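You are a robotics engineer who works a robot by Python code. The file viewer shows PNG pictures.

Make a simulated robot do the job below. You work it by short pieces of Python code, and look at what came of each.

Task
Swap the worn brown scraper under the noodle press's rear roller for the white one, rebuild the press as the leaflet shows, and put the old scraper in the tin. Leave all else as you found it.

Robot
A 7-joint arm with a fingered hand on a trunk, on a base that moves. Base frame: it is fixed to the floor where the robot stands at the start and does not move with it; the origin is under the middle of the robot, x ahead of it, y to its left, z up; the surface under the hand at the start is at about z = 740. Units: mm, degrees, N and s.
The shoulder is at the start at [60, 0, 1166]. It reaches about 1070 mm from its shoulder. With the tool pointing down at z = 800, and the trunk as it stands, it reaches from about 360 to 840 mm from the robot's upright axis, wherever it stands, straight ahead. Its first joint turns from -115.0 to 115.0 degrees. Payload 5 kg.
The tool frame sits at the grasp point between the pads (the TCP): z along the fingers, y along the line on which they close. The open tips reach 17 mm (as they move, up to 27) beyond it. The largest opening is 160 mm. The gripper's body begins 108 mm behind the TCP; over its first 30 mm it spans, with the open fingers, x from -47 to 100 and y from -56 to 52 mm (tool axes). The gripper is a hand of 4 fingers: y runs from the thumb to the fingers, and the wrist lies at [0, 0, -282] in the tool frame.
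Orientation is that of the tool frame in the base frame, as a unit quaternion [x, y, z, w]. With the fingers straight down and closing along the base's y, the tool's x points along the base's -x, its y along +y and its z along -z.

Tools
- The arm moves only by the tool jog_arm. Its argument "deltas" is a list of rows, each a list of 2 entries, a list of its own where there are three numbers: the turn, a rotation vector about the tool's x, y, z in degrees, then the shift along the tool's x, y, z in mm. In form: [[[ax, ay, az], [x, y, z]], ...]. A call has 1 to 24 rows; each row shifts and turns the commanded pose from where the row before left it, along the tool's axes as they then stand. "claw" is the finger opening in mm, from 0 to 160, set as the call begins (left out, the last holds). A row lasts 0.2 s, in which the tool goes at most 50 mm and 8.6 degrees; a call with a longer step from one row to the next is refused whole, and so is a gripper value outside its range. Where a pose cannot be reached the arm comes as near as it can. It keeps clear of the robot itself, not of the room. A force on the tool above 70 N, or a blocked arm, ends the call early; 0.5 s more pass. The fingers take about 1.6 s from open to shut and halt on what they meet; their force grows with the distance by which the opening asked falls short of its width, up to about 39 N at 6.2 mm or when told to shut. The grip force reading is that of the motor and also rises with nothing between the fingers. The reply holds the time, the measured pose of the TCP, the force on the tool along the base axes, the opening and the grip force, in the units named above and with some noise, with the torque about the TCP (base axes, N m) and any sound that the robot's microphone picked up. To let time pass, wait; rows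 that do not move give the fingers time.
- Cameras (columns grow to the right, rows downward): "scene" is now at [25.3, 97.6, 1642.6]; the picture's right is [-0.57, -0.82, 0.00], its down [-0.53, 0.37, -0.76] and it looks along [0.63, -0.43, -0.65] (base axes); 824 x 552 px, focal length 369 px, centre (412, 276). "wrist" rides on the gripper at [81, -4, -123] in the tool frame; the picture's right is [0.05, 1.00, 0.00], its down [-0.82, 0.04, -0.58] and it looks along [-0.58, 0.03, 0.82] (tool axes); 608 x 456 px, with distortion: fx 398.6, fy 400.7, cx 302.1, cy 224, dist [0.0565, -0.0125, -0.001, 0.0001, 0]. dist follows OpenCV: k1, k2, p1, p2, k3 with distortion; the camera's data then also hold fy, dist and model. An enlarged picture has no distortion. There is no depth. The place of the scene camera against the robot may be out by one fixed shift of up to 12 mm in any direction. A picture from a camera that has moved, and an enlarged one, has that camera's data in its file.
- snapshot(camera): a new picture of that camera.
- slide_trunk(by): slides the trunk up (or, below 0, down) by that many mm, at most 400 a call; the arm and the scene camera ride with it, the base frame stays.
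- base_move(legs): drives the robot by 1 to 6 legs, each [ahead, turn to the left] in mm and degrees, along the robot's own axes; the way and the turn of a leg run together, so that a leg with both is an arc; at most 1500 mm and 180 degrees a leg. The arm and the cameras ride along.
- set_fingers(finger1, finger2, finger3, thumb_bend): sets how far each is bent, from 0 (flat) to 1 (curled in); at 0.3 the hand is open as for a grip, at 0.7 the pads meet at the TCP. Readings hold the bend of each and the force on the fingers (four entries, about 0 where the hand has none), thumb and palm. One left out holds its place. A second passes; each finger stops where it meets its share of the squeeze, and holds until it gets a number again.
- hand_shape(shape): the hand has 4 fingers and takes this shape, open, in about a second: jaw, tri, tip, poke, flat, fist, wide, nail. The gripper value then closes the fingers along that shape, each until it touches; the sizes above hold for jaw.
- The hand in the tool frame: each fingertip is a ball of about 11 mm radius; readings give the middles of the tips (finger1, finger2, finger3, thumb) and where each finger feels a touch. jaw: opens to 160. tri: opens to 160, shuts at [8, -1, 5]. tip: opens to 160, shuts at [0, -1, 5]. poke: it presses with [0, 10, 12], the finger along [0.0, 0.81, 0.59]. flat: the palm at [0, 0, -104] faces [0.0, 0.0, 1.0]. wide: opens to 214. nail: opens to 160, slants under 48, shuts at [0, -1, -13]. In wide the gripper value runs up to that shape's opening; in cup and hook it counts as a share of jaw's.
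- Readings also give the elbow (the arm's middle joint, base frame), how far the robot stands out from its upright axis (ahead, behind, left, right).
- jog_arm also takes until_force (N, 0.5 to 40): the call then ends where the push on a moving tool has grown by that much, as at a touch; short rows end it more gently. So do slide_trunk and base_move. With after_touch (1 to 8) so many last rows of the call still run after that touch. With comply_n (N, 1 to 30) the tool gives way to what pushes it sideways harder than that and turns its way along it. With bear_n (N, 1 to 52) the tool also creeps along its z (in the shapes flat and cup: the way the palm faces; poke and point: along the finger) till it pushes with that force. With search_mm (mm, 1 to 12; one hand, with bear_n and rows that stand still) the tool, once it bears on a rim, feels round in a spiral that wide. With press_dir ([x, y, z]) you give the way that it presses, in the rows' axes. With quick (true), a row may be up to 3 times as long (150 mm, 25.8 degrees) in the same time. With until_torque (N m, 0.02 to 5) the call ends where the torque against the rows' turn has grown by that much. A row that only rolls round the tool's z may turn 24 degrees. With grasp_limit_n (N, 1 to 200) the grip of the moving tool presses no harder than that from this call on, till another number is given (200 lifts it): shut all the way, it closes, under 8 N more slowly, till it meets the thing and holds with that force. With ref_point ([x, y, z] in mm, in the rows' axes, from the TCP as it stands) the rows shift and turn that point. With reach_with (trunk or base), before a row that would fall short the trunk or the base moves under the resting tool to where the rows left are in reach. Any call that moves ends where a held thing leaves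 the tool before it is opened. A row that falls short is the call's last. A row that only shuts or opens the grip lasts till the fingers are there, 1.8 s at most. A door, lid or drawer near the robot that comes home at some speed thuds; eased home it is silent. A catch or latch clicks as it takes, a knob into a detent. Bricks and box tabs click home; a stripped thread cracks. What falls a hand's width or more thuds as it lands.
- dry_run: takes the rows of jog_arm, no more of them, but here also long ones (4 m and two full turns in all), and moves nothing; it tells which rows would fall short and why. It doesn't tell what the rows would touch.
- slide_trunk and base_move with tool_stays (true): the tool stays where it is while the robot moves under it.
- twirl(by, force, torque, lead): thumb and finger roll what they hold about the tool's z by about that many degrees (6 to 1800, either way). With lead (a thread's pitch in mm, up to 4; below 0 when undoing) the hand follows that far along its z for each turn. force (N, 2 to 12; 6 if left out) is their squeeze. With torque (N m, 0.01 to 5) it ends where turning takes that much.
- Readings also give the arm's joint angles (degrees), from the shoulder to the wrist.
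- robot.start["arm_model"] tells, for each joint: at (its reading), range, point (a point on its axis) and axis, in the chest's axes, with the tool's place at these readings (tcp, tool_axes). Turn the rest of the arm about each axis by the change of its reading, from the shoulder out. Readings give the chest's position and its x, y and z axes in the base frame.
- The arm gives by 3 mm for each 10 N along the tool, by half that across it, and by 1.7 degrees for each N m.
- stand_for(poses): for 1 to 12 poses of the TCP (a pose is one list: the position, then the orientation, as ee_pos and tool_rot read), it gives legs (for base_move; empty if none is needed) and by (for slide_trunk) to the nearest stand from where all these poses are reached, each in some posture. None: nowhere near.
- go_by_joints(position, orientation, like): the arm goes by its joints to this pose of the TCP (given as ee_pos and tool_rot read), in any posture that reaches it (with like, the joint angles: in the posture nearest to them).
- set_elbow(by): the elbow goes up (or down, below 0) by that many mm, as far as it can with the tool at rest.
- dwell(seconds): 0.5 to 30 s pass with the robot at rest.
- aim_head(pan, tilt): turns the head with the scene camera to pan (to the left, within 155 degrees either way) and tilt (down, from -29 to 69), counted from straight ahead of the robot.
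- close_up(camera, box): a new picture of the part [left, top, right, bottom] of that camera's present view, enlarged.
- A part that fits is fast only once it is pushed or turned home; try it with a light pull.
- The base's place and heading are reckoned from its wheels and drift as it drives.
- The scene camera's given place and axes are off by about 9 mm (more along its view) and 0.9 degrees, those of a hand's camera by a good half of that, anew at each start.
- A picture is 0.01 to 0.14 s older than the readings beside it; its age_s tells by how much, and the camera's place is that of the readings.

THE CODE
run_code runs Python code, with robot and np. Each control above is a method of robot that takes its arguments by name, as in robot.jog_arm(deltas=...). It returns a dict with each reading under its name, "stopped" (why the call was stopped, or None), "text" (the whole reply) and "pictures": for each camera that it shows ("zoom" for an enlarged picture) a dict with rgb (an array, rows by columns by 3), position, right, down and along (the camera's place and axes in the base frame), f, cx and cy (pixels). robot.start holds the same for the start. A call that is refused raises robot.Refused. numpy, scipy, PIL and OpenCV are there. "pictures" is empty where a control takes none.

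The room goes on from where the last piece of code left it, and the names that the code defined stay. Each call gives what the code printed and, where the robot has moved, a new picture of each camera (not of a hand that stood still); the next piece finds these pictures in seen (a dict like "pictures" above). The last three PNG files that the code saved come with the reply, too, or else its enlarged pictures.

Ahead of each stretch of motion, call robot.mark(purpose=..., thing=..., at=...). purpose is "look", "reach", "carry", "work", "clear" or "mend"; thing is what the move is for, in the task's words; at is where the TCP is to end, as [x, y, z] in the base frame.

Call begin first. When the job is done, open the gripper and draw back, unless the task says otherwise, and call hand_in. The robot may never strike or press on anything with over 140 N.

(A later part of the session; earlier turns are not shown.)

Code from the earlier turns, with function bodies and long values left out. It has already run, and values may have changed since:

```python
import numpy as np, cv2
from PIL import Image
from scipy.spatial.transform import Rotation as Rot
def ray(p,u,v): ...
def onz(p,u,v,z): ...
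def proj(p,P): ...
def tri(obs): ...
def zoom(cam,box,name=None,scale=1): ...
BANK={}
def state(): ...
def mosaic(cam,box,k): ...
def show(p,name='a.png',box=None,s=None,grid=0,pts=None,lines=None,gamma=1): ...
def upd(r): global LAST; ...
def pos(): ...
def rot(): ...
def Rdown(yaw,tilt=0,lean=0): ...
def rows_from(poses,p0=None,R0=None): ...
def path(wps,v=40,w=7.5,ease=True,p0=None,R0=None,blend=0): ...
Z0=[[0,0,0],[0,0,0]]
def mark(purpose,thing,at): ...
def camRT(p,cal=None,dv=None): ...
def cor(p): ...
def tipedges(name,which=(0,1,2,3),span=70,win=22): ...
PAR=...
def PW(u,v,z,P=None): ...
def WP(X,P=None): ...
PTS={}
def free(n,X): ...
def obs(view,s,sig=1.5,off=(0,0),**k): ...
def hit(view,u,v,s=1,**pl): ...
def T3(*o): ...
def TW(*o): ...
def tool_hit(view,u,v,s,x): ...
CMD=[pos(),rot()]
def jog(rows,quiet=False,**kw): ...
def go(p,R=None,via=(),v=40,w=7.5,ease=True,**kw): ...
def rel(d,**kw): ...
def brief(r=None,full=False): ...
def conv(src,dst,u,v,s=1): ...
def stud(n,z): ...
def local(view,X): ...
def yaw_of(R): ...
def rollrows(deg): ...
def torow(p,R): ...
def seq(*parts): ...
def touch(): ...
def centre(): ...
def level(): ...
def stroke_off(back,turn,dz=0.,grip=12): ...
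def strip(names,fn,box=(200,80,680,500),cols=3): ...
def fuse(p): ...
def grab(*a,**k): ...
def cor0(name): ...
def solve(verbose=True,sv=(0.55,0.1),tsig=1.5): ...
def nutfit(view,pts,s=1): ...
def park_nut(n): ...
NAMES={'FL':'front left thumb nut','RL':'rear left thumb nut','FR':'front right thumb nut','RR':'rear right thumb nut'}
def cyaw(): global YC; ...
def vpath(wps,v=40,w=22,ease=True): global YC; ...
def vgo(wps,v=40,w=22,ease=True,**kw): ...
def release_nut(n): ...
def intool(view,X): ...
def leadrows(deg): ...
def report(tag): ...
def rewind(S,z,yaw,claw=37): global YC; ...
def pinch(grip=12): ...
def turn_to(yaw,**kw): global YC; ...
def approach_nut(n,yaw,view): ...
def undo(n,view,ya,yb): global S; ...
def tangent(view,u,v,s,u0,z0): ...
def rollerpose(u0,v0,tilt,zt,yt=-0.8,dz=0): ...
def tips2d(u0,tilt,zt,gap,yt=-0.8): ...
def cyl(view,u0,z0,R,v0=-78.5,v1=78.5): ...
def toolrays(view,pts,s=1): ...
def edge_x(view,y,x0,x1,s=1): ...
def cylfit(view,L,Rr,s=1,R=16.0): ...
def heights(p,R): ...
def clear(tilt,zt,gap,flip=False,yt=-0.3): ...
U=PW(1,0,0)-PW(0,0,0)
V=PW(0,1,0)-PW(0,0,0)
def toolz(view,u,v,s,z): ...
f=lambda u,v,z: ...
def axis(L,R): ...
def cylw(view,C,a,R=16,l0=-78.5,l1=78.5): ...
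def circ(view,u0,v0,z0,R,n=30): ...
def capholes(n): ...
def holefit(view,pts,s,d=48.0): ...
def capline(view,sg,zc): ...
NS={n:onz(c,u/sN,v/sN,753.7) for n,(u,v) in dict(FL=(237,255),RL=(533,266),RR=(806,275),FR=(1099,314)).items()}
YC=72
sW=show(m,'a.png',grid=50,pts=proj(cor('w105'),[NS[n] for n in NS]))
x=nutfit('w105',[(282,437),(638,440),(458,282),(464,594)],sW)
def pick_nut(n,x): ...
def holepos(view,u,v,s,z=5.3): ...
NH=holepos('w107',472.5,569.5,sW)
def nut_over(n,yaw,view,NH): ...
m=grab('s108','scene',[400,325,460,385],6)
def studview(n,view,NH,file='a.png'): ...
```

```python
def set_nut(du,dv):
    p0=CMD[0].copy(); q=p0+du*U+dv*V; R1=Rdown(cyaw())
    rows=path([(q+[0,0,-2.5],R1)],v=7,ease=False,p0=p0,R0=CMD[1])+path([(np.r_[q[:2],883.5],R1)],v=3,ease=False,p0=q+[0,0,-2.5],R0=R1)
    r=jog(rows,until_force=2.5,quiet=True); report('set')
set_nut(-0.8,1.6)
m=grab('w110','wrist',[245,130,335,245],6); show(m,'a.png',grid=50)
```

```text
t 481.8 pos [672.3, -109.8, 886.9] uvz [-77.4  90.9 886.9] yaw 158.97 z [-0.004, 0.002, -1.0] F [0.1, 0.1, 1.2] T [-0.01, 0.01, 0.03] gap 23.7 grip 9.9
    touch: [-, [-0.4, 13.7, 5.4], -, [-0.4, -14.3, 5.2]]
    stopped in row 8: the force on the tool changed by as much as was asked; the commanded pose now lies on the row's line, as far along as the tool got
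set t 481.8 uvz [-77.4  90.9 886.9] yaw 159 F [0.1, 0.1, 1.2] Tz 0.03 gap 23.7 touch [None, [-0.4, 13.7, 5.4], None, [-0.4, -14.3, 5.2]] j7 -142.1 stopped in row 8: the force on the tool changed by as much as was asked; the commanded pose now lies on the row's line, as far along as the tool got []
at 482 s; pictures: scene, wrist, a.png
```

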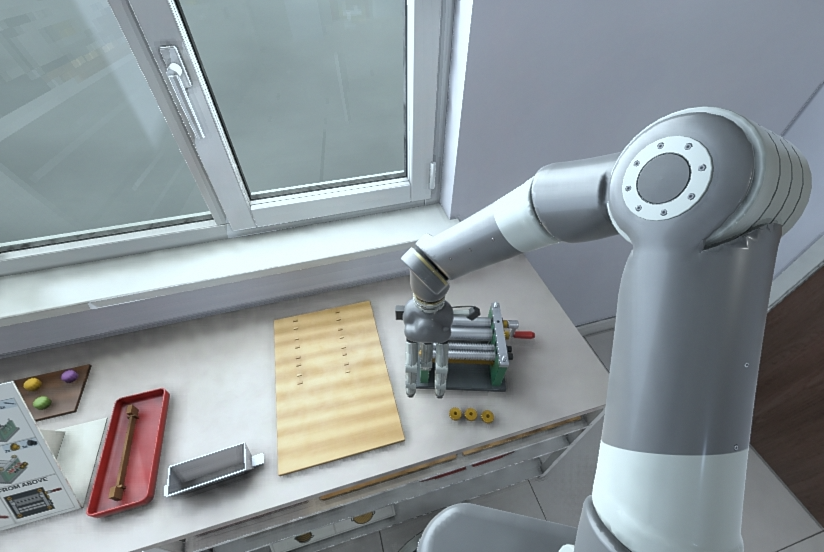

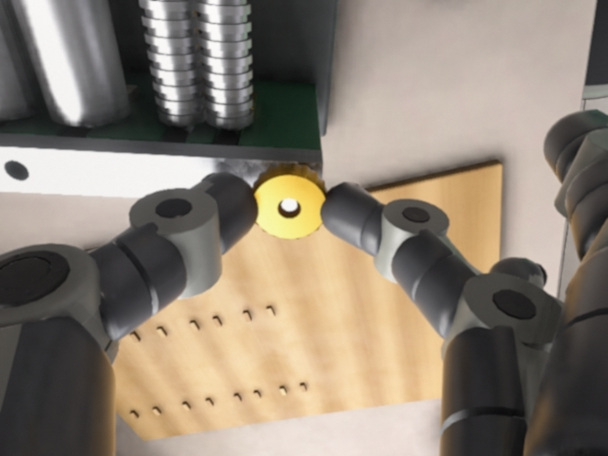

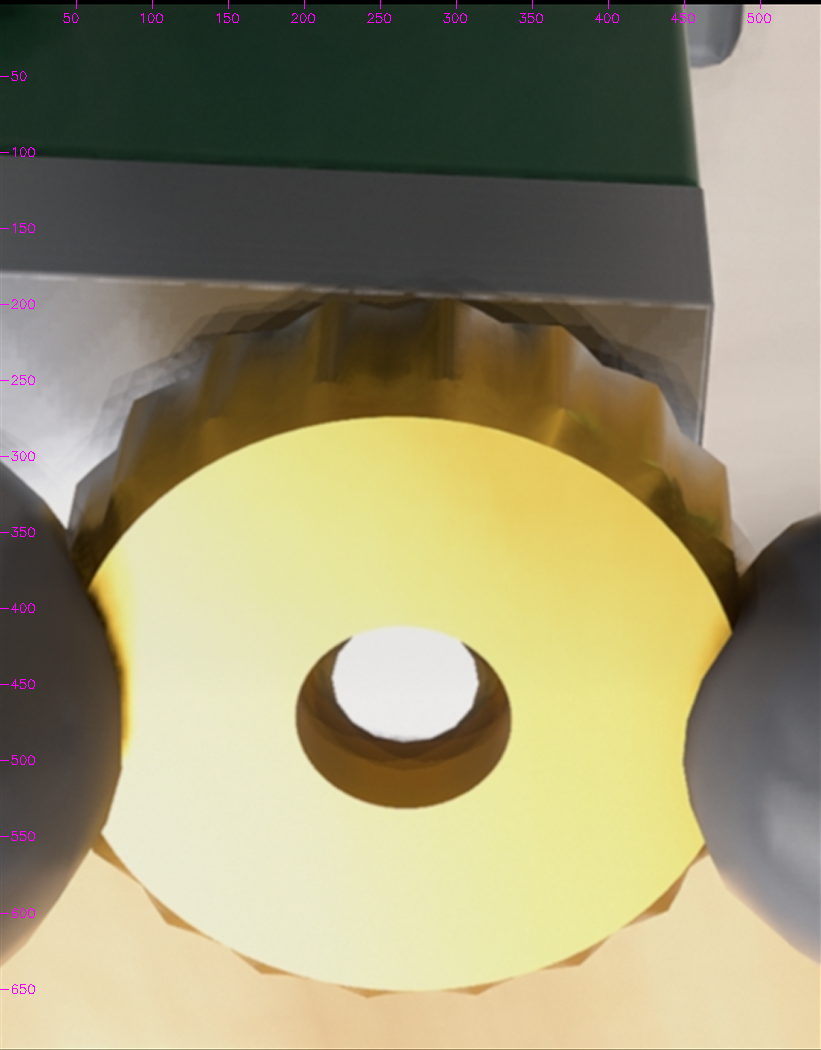

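```python
mark('work',NAMES['FL'],stud('FL',882.5))
r=turn_to(-195,until_torque=0.25); report('turn1'); print(r['wrist_torque'], r["joints allow a turn about the tool's z of"])
m=grab('w111','wrist',[245,130,335,245],6); show(m,'a.png',grid=50)
```

```text
turn1 t 485.3 uvz [-77.6  90.7 886.2] yaw 165 F [-0.7, 0.3, 1.1] Tz 0.03 gap 23.8 touch [None, [-0.6, 14.2, 6.1], None, [-0.8, -14.1, 4.7]] j7 145.1  []
[-0.01, -0.02, 0.03] [80.0, -360.0]
at 485 s; pictures: scene, wrist, a.png
```

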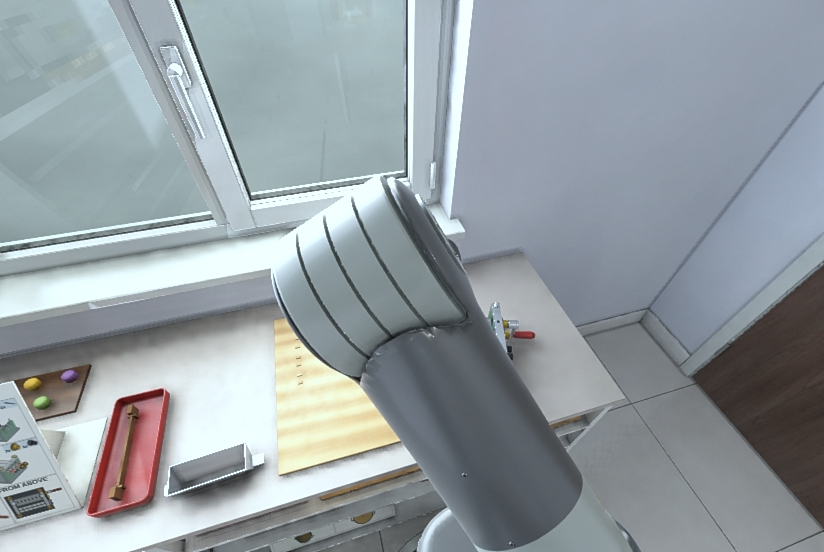

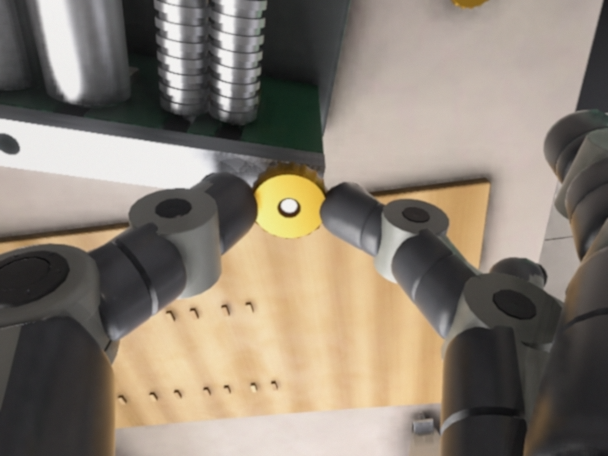

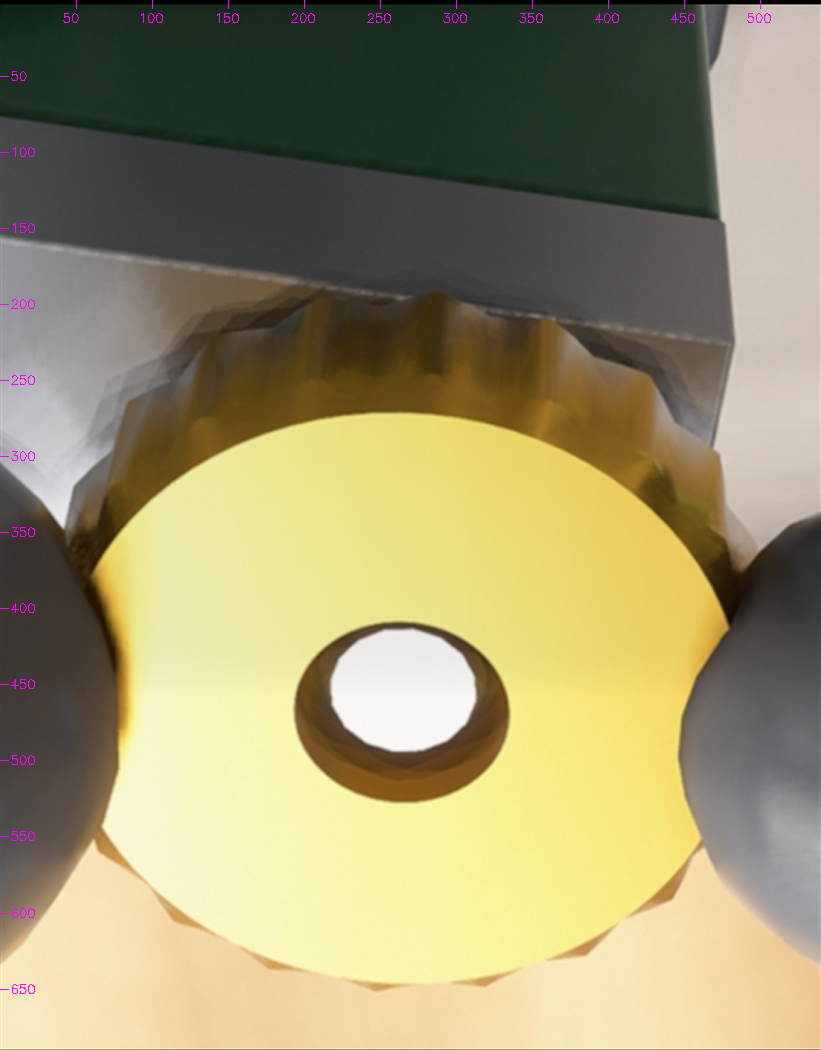

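```python
def stroke(S,z,y1,y2,grip=11,tq=0.25):
    rewind(S,z,y1); pinch(grip)
    r=turn_to(y2,until_torque=tq); report('turn'); return r
S=(stud('FL',0)+pos())/2
r=stroke(S,885.3,162,-203)
if not r['stopped']:
    m=grab('w112','wrist',[245,160,335,245],6); show(m,'a.png',s=1.52,grid=50)
    r=stroke(S,884.0,162,-203)
m=grab('w113','wrist',[245,160,335,245],6); show(m,'b.png',s=1.52,grid=50)
```

```text
turn t 494.5 uvz [-78.5  90.8 882. ] yaw 156 F [3.1, -0.4, 0.6] Tz 0.03 gap 23.2 touch [None, [-0.8, 14.5, 6.1], None, [1.1, -14.0, 3.6]] j7 152.4  []
turn t 504.2 uvz [-77.6  90.1 884.2] yaw 157 F [-0.3, -1.0, 0.1] Tz 0.05 gap 23.6 touch [None, [-0.1, 14.0, 5.8], None, [0.3, -14.0, 5.2]] j7 152.1  []
at 504 s; pictures: scene, wrist, a.png, b.png
```

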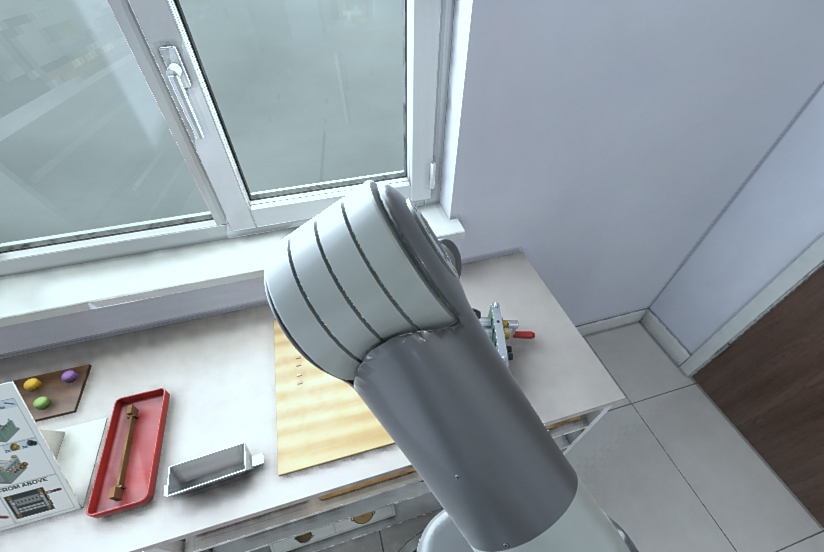

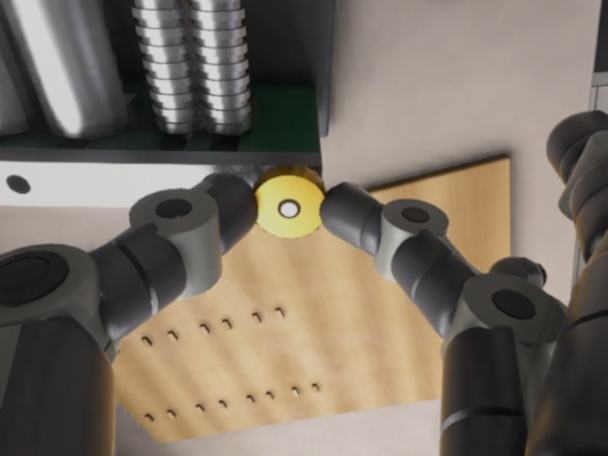

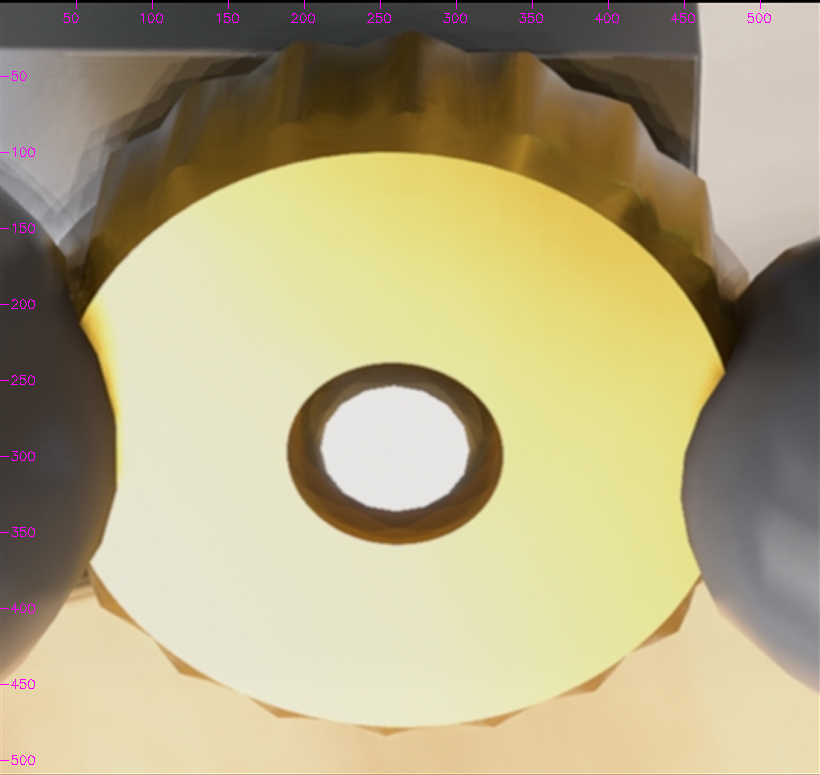

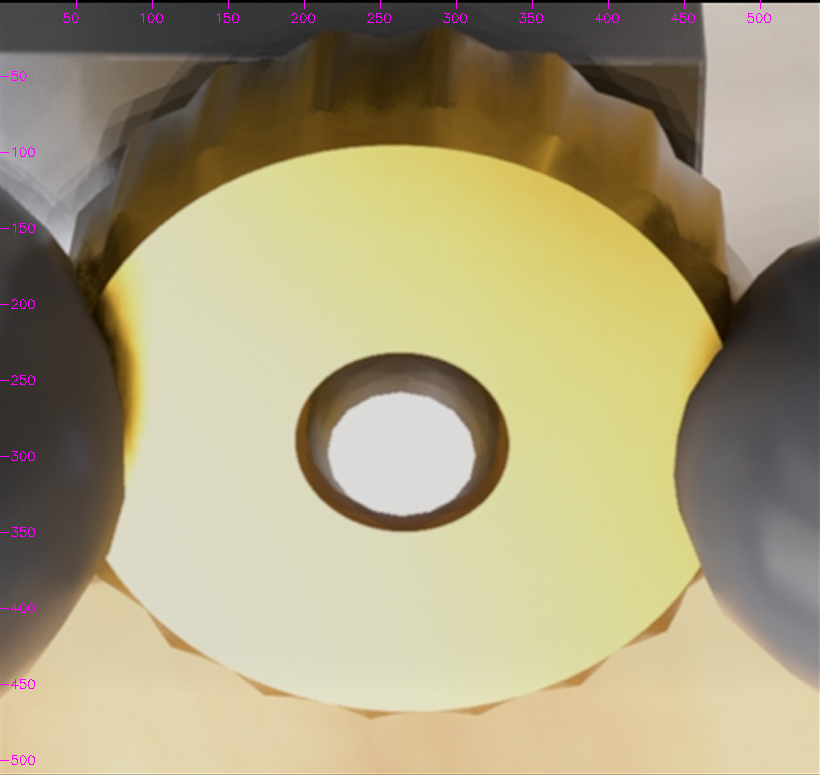

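```python
def final(S,z,y1,fast,total,grip=18,tq=0.35):
    global YC
    rewind(S,z,y1); pinch(grip); c=centre(); c[0]=0
    n=int(np.ceil((total-fast)/8.2))
    rows=(rollrows(fast) if fast else [])+[[[0,0,round((total-fast)/n,3)],[0,0,round(min(1.25*total/360,0.9)/n,3)]]]*n
    y0=cyaw(); r=jog(rows,ref_point=c.round(2).tolist(),until_torque=tq,quiet=True)
    print(r['text'].split('\n')[-1][:300]); report('final'); print(r['wrist_torque'],r['finger_force']); 
    YC=y0-total*0.8; return r
r=final(S,882.7,162,262,364)
m=grab('w114','wrist',[245,160,335,245],6); show(m,'a.png',s=1.52,grid=50)
print(r['text'])
```

```text
t 514.1 pos [672.0, -104.7, 880.6] uvz [-79.5  95.6 880.6] yaw -175.06 z [-0.002, 0.004, -1.0] F [-0.1, 4.2, 0.2] T [0.0, 0.0, -0.03] gap 23.2 grip 18.0
    touch: [-, [1.0, 12.8, 6.2], -, [3.1, -15.0, 4.2]]
    stopped in row 22: the torque grew by the amount asked; the commanded pose is now the measured one
stopped in row 22: the torque grew by the amount asked; the commanded pose is now the measured one
final t 514.1 uvz [-79.5  95.6 880.6] yaw -175 F [-0.1, 4.2, 0.2] Tz -0.03 gap 23.2 touch [None, [1.0, 12.8, 6.2], None, [3.1, -15.0, 4.2]] j7 130.9 stopped in row 22: the torque grew by the amount asked; the commanded pose is now the measured one []
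[0.0, 0.0, -0.03] 18.0
time: 514.1
ee_pos: [672.0, -104.7, 880.6]
tool_rot: [0.737, -0.676, -0.002, -0.001]
contact_force: [-0.1, 4.2, 0.2]
wrist_torque: [0.0, 0.0, -0.03]
finger_gap: 23.2
finger_force: 18.0
shape: tip
bend: [0.23, 0.65, 0.25, 0.64]
finger forces: [0.0, 16.2, 0.0, 0.0, 14.7, 0.0]
fingertips: [[30.1, 98.7, 2.8], [0.4, 20.3, 6.5], [-29.5, 97.5, 4.1], [-0.2, -23.7, 4.0]]
touch: [-, [1.0, 12.8, 6.2], -, [3.1, -15.0, 4.2]]
joint angles: [-62.3, 38.5, -39.0, 115.9, 26.8, 45.7, 130.9]
elbow: [429.7, 19.5, 1450.3]
joints allow a turn about the tool's z of: [100.0, -360.0]
trunk travel left (down, up): [-774.0, 216.0]
robot x, y, heading: [138.9, -70.7, -30.6]
stands out: [551.0, 302.0, 345.0, 345.0]
chest position: [138.7, -70.3, 1163.8]
chest axes: [[0.8629, -0.5054, 0.0003], [0.5054, 0.8629, -0.0008], [0.0002, 0.0008, 1.0]]
head pan, tilt: [12.0, 47.9]
stopped in row 22: the torque grew by the amount asked; the commanded pose is now the measured one
at 514 s; pictures: scene, wrist, a.png
```

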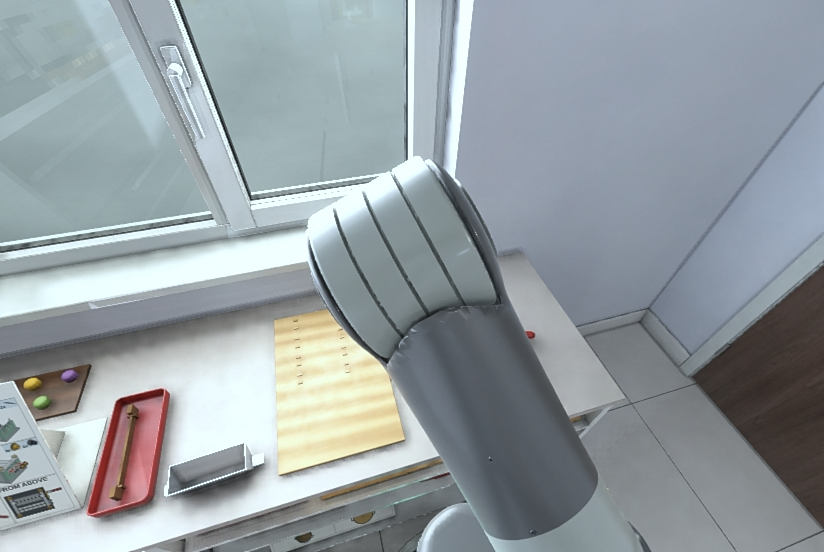

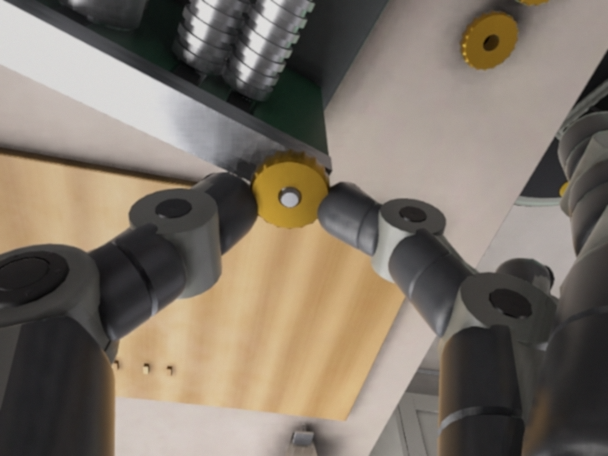

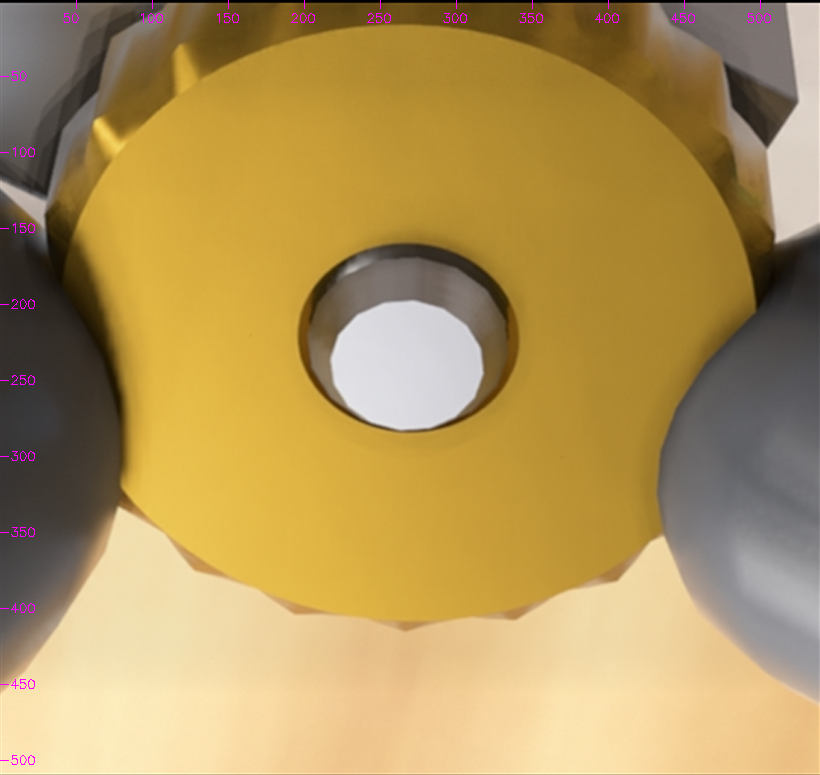

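```python
YC=-175; y0=cyaw(); print(y0)
R1=Rdown(y0+24); d=R1.inv().apply(np.r_[S[:2],880.5]-CMD[0])
rows=[Z0]+rollrows(-23.9)+[[[0,0,-8],d.round(2).tolist()]]+rollrows(-47)
r=jog(rows,claw=37,quiet=True); YC=y0+79; report('regrip')
pinch(18); report('pinch')
m=grab('w115','wrist',[245,160,335,245],6); show(m,'a.png',s=1.52,grid=50)
c=centre(); c[0]=0
r=jog([[[0,0,5],[0,0,0]]]*9,ref_point=c.round(2).tolist(),until_torque=0.4,quiet=True); report('tighten'); print(r['wrist_torque'])
m=grab('w116','wrist',[245,160,335,245],6); show(m,'b.png',s=1.52,grid=50)
```

```text
-175.05593664853967
regrip t 517.2 uvz [-77.4  88.8 881.2] yaw -95 F [-0.7, -0.6, -0.2] Tz -0.02 gap 36.0 touch None j7 68.7  []
pinch t 518.3 uvz [-77.7  89.1 880.7] yaw -96 F [0.5, 1.8, 0.1] Tz 0.01 gap 22.5 touch [None, [-0.1, 12.2, 5.9], None, [-0.2, -15.8, 3.2]] j7 69.0  []
tighten t 520.5 uvz [-79.   90.  881.1] yaw -141 F [2.1, 0.0, 0.6] Tz 0.03 gap 22.5 touch [None, [0.0, 13.3, 6.3], None, [0.4, -14.9, 4.0]] j7 103.8  []
[0.0, -0.02, 0.03]
at 520 s; pictures: scene, wrist, a.png, b.png
```

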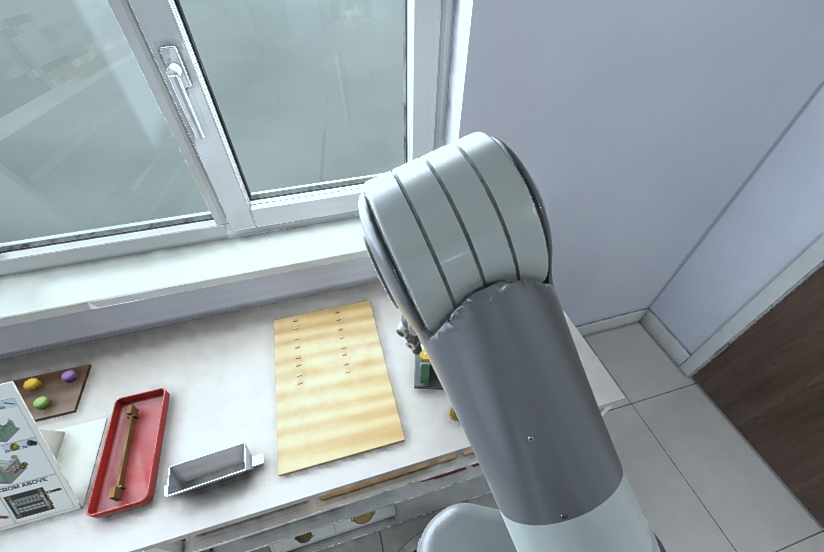

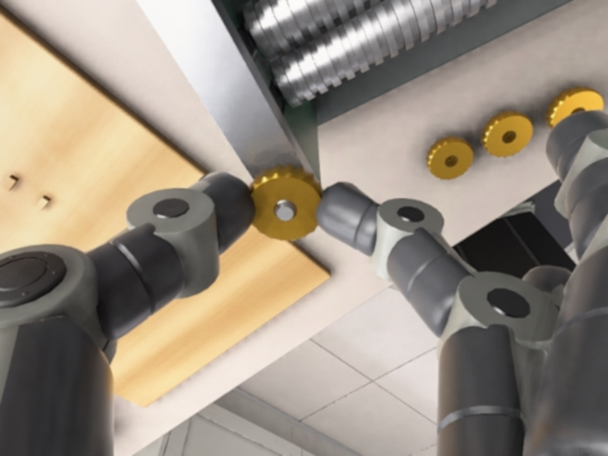

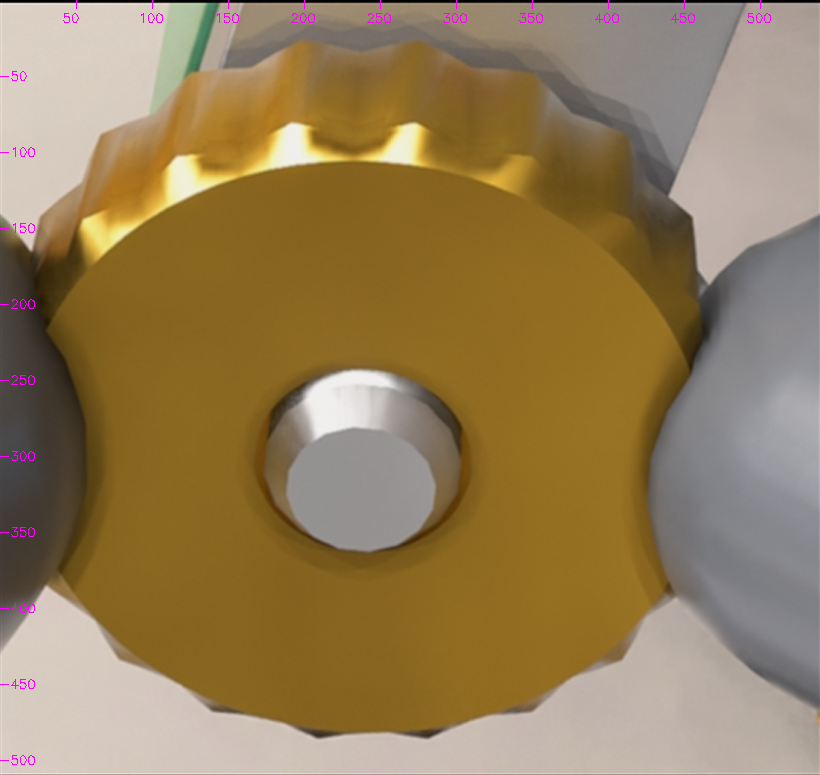

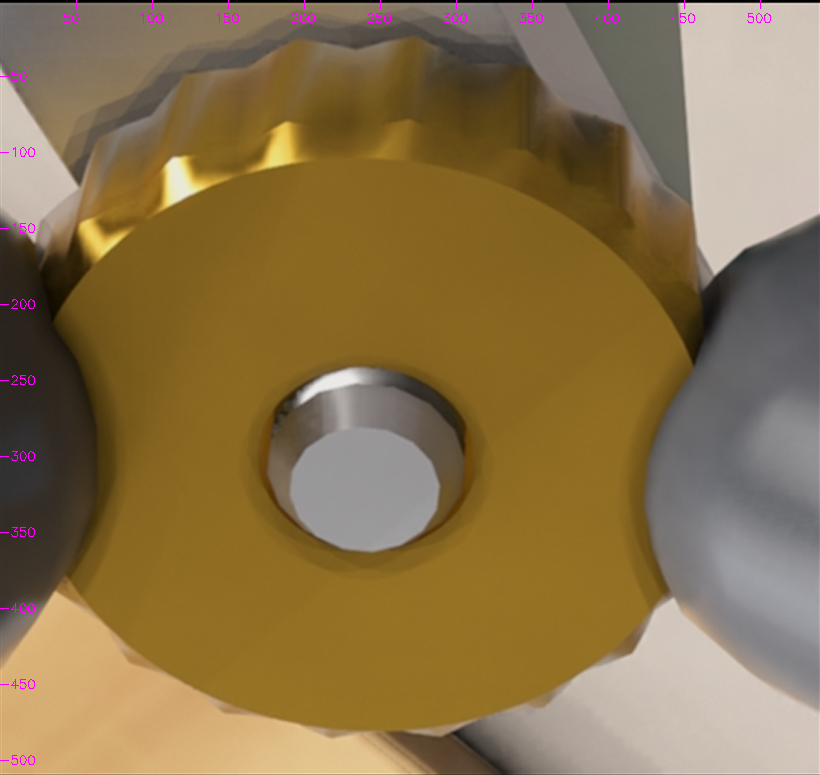

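```python
r=jog([[[0,0,5],[0,0,0]]]*4,ref_point=c.round(2).tolist(),until_torque=0.4,quiet=True); report('tighten'); print(r['wrist_torque'])
m=grab('w117','wrist',[245,160,335,245],6); show(m,'a.png',s=1.52,grid=50)
ks=[k for k in BANK if k[0]=='w' and k[1:3].isdigit() and 9<=int(k[1:3])<=31 and len(k)<=4 and not k[1:].isdigit()*(len(k)==4)]
print([(k,WP(BANK[k]['ee']).round(0).tolist(),round(yaw_of(Rot.from_quat(BANK[k]['q']))),BANK[k]['rgb'].shape[:2]) for k in ks])
```

```text
tighten t 521.6 uvz [-79.4  90.2 881.2] yaw -161 F [3.5, 1.3, 0.0] Tz 0.09 gap 22.5 touch [None, [-0.1, 12.2, 6.8], None, [-0.3, -14.8, 4.2]] j7 119.2  []
[0.02, 0.03, 0.09]
[('w9', [-60.0, 194.0, 935.0], -11, (1320, 1776)), ('w10', [-79.0, 91.0, 899.0], 69, (1320, 1776)), ('w11', [-79.0, 89.0, 880.0], 69, (760, 880)), ('w12', [-67.0, 79.0, 879.0], 135, (760, 880)), ('w13', [-79.0, 88.0, 883.0], -110, (760, 880)), ('w14', [-80.0, 91.0, 885.0], 128, (760, 880)), ('w15', [-78.0, 90.0, 886.0], 166, (760, 880)), ('w16', [-78.0, 90.0, 888.0], 165, (760, 880)), ('w17', [-80.0, 90.0, 899.0], 133, (760, 880)), ('w18', [-77.0, 89.0, 885.0], 132, (760, 880)), ('w19', [-77.0, 90.0, 900.0], 133, (760, 880)), ('w20', [-163.0, 54.0, 758.0], 159, (760, 880)), ('w21', [-162.0, 54.0, 759.0], 159, (760, 880)), ('w22', [79.0, 90.0, 897.0], 157, (1320, 1776)), ('w23', [78.0, 91.0, 881.0], 157, (760, 880)), ('w24', [77.0, 90.0, 881.0], -93, (760, 880)), ('w25', [79.0, 89.0, 882.0], 175, (760, 880)), ('w26', [-163.0, 14.0, 758.0], 159, (760, 880)), ('w27', [-162.0, 14.0, 758.0], 159, (880, 880)), ('w28', [78.0, -88.0, 899.0], 126, (1320, 1776)), ('w29', [-163.0, -23.0, 760.0], 159, (1080, 880)), ('w30', [-79.0, -91.0, 895.0], 126, (1320, 1776)), ('w31', [-166.0, -61.0, 759.0], 159, (1240, 880))]
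at 522 s; pictures: scene, wrist, a.png
```

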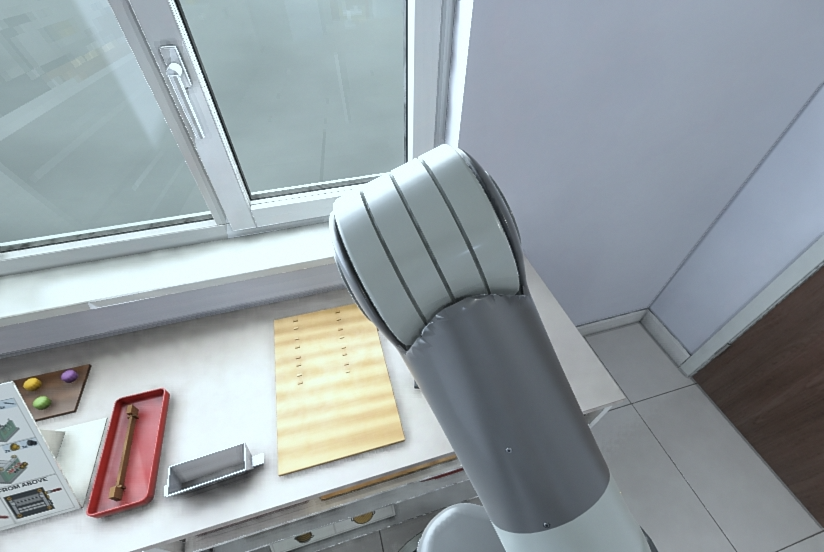

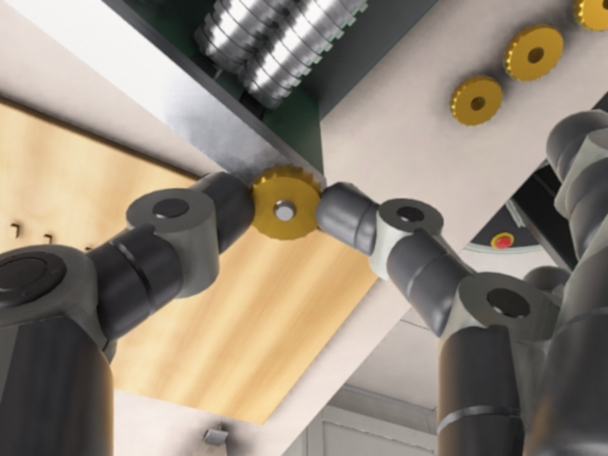

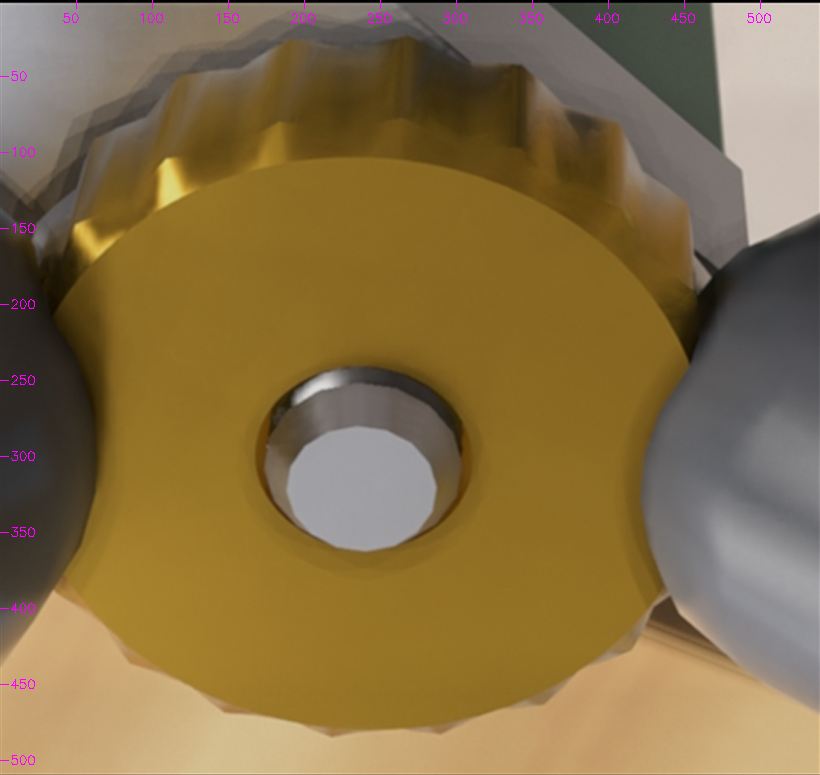

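```python
ims=[]
for k in ('w11','w23','w117'):
    p=BANK[k]; c=cor(k); n='RL' if k=='w23' else 'FL'
    q=proj(c,[stud(n,878)])[0]; sc=(2400/p['f'])*1.6
    h=220/sc
    show(p,'t.png',box=(q[0]-h,q[1]-h,q[0]+h,q[1]+h),s=sc); im=Image.open('t.png').convert('RGB').resize((440,440)); ims.append(np.array(im)); print(k,p['f'])
Image.fromarray(np.hstack(ims)).save('a.png')
```

```text
w11 1594.4
w23 1594.4
w117 2391.6000000000004
at 522 s; pictures: t.png, a.png
```

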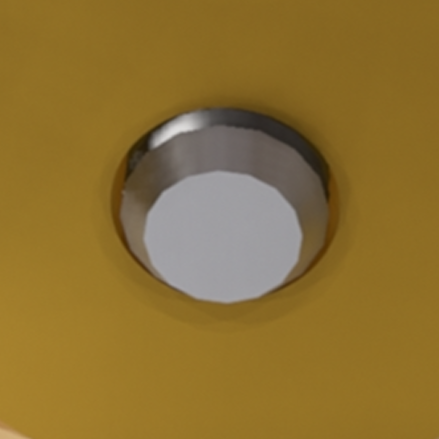

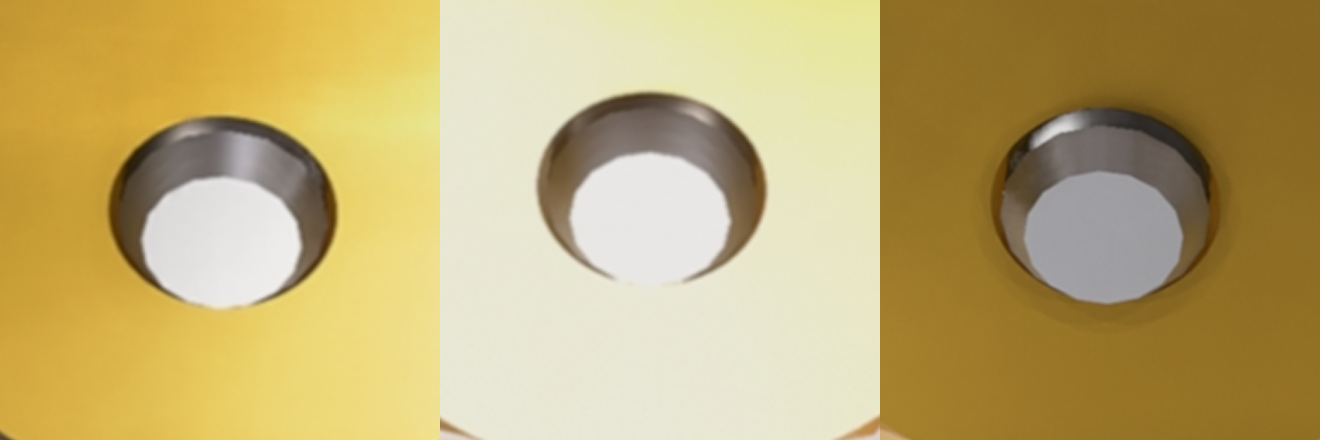

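```python
YC=-161
rewind(S,881,-85); pinch(18); report('pinch')
m=grab('w118','wrist',[245,160,335,245],6); show(m,'a.png',s=1.52,grid=50)
c=centre(); c[0]=0
r=jog([[[0,0,5],[0,0,0]]]*14,ref_point=c.round(2).tolist(),until_torque=0.35,quiet=True); report('tighten'); print(r['wrist_torque'])
m=grab('w119','wrist',[245,160,335,245],6); show(m,'b.png',s=1.52,grid=50)
```

```text
pinch t 524.8 uvz [-78.1  90.5 880.3] yaw -85 F [-0.5, 0.6, 0.0] Tz 0.06 gap 24.6 touch [None, [-2.6, 14.3, 5.3], None, [1.5, -14.6, 3.9]] j7 60.7  []
tighten t 528.1 uvz [-78.   90.8 881.6] yaw -155 F [0.0, 3.0, 0.5] Tz 0.26 gap 24.5 touch [None, [0.5, 15.6, 5.7], None, [1.6, -14.3, 4.5]] j7 114.5  []
[-0.02, 0.01, 0.26]
at 528 s; pictures: scene, wrist, a.png, b.png
```

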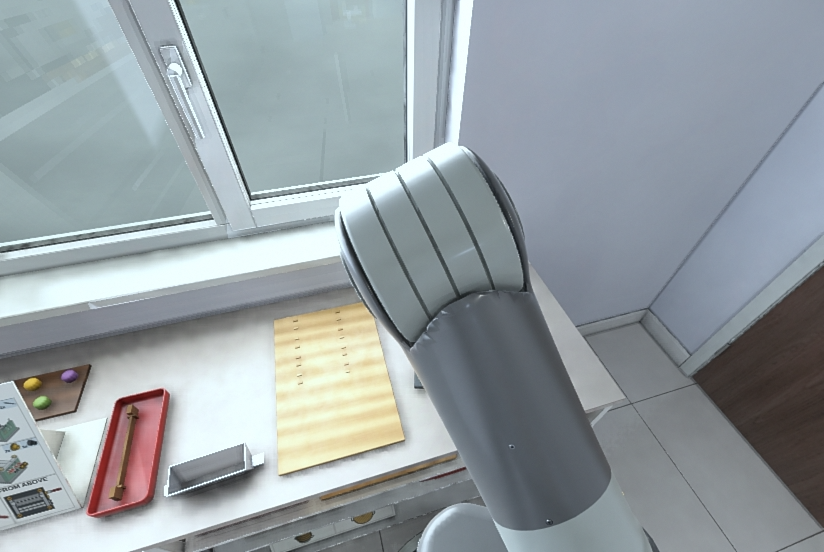

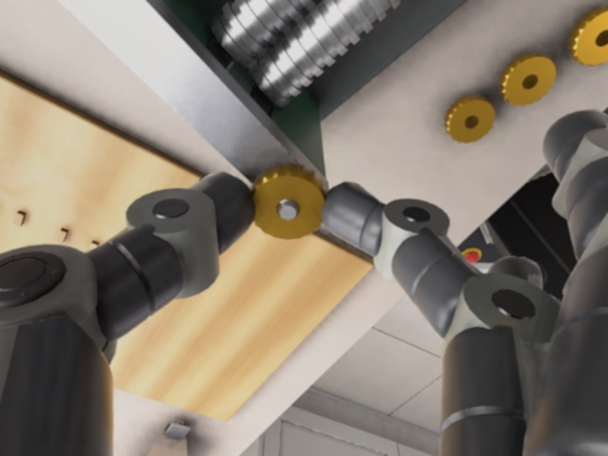

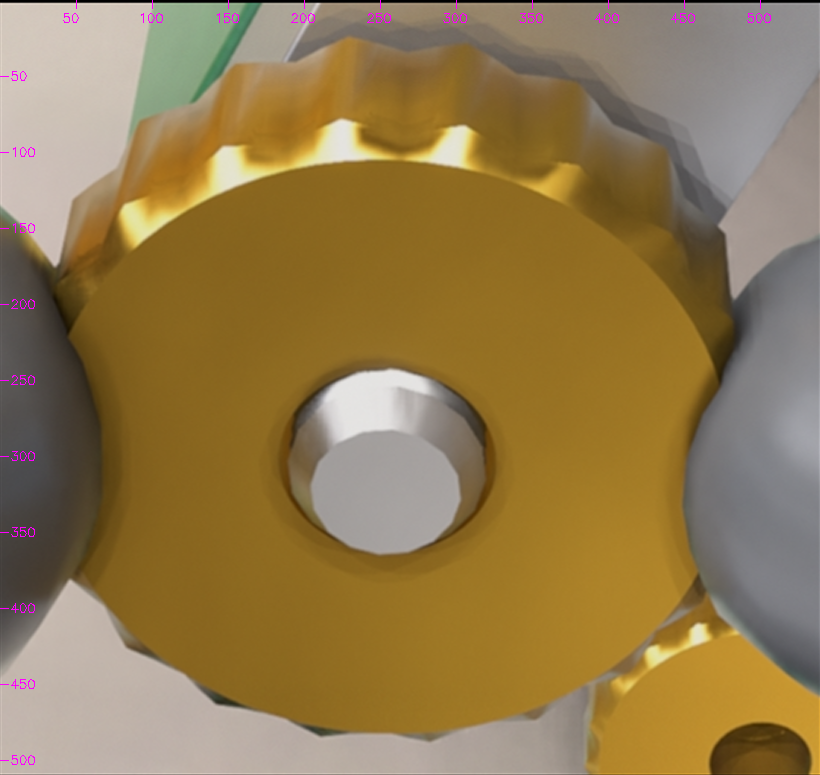

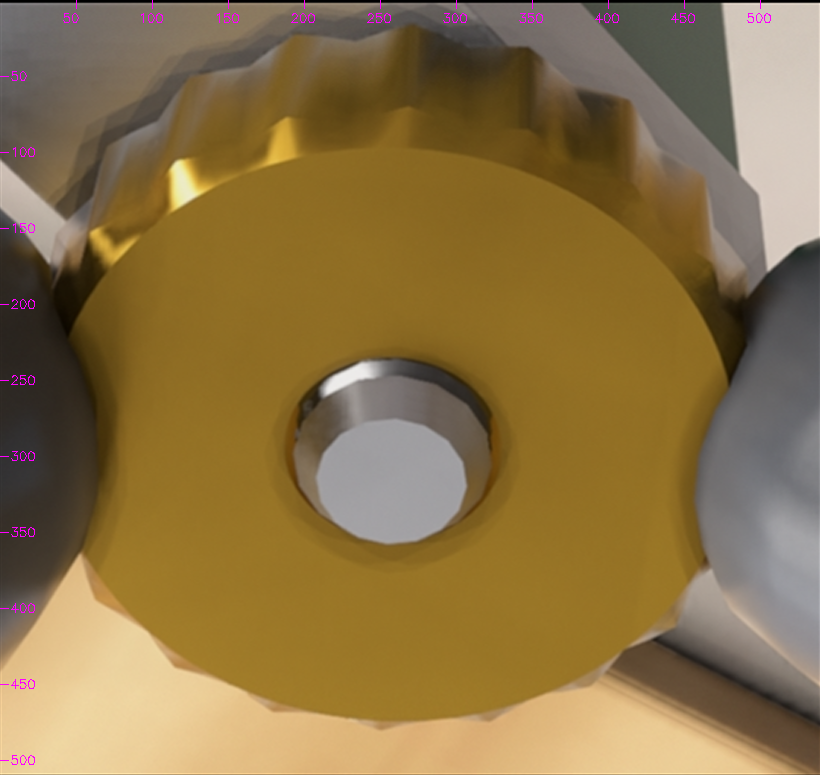

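```python
r=jog([Z0]+[[[0,0,2.5],[0,0,0]]]*4+[Z0,Z0],claw=0,grasp_limit_n=30,until_torque=0.3,quiet=True); report('snug'); print(r['wrist_torque'],r['finger_force'],r['finger forces'])
m=grab('w120','wrist',[245,160,335,245],6); show(m,'a.png',s=1.52,grid=50)
```

```text
snug t 529.6 uvz [-79.6  93.7 881. ] yaw -165 F [0.5, 8.9, -0.2] Tz 0.18 gap 23.7 touch [None, [2.2, 12.4, 5.7], None, [1.2, -15.1, 4.1]] j7 122.3  []
[0.03, 0.05, 0.18] 30.4 [0.0, 24.9, 0.1, 0.0, 28.7, 0.0]
at 530 s; pictures: scene, wrist, a.png
```

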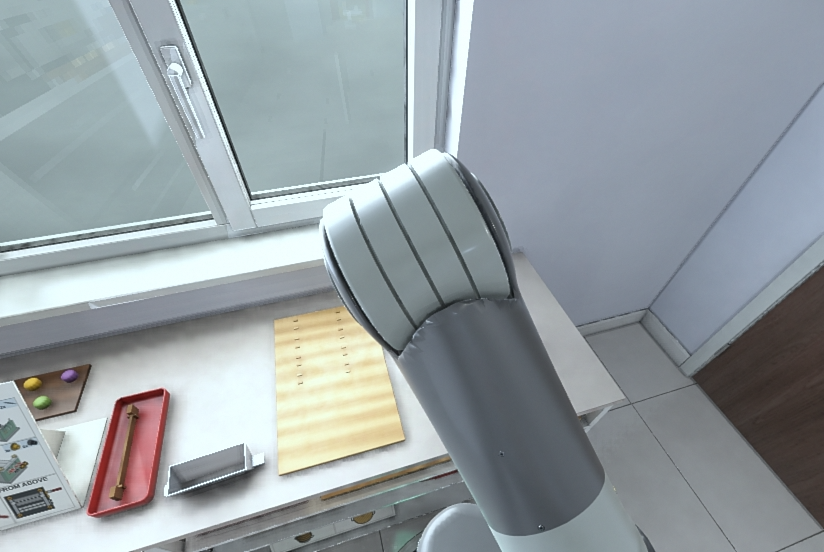

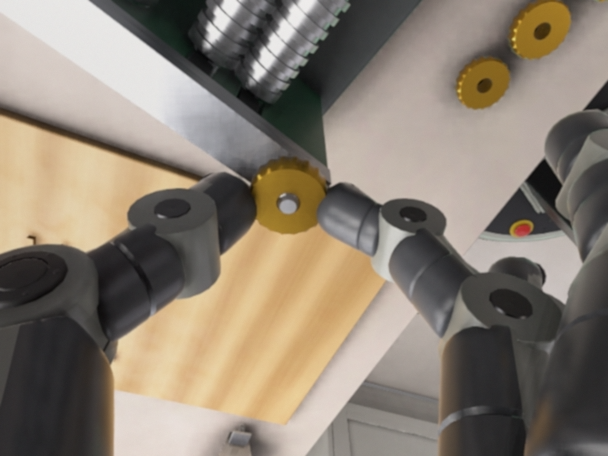

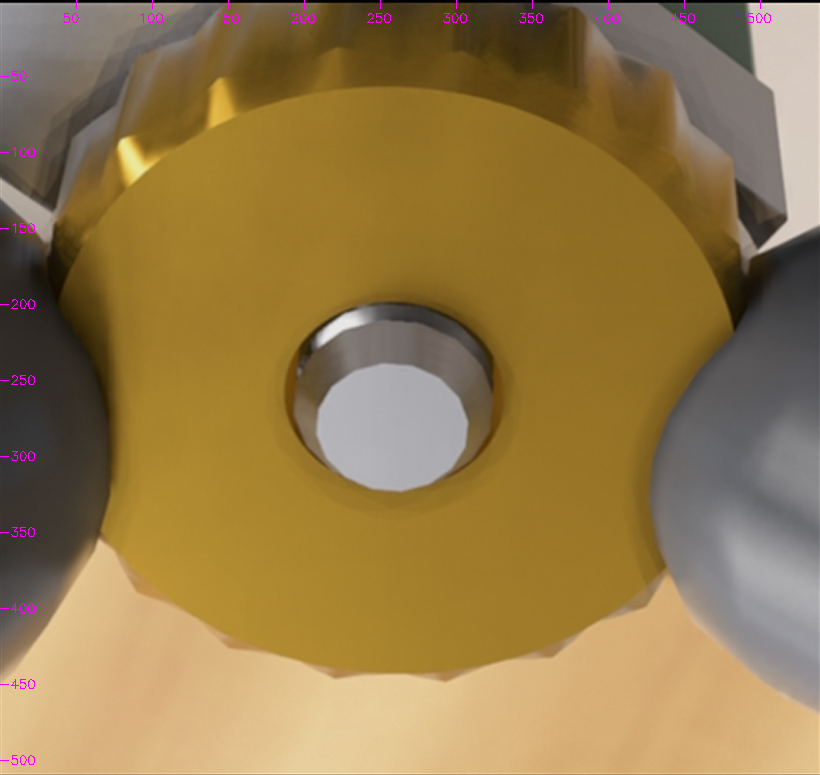

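```python
def leave_to_nut(prev,n,view):
    global YC
    mark('clear',NAMES[prev],CMD[0]+[0,0,30])
    jog([Z0,[[0,0,0],[0,0,-6]]],claw=40,quiet=True)
    mark('reach',NAMES[n],np.r_[NS[n][:2],759])
    a=WP(CMD[0]); b=WP(NS[n]); y0=cyaw()
    w=[(CMD[0]+[0,0,24],y0+10),(PW(a[0]+0.55*(b[0]-a[0]),a[1]+0.55*(b[1]-a[1]),918),y0+0.55*(159-y0)),(np.r_[NS[n][:2],893],132),(np.r_[NS[n][:2],830],157),(np.r_[NS[n][:2],777],159)]
    r=jog(vpath(w),quick=True,quiet=True); report('over nut')
    m=grab(view,'wrist',[200,100,400,300],4); show(m,'a.png',grid=50,pts=proj(cor(view),[NS[n]]))
YC=-165
leave_to_nut('FL','RL','w121')
```

```text
over nut t 536.6 uvz [-161.9   13.8  776.8] yaw 159 F [-1.0, -0.6, 0.2] Tz 0.04 gap 40.7 touch None j7 -126.7  []
at 537 s; pictures: scene, wrist, a.png
```

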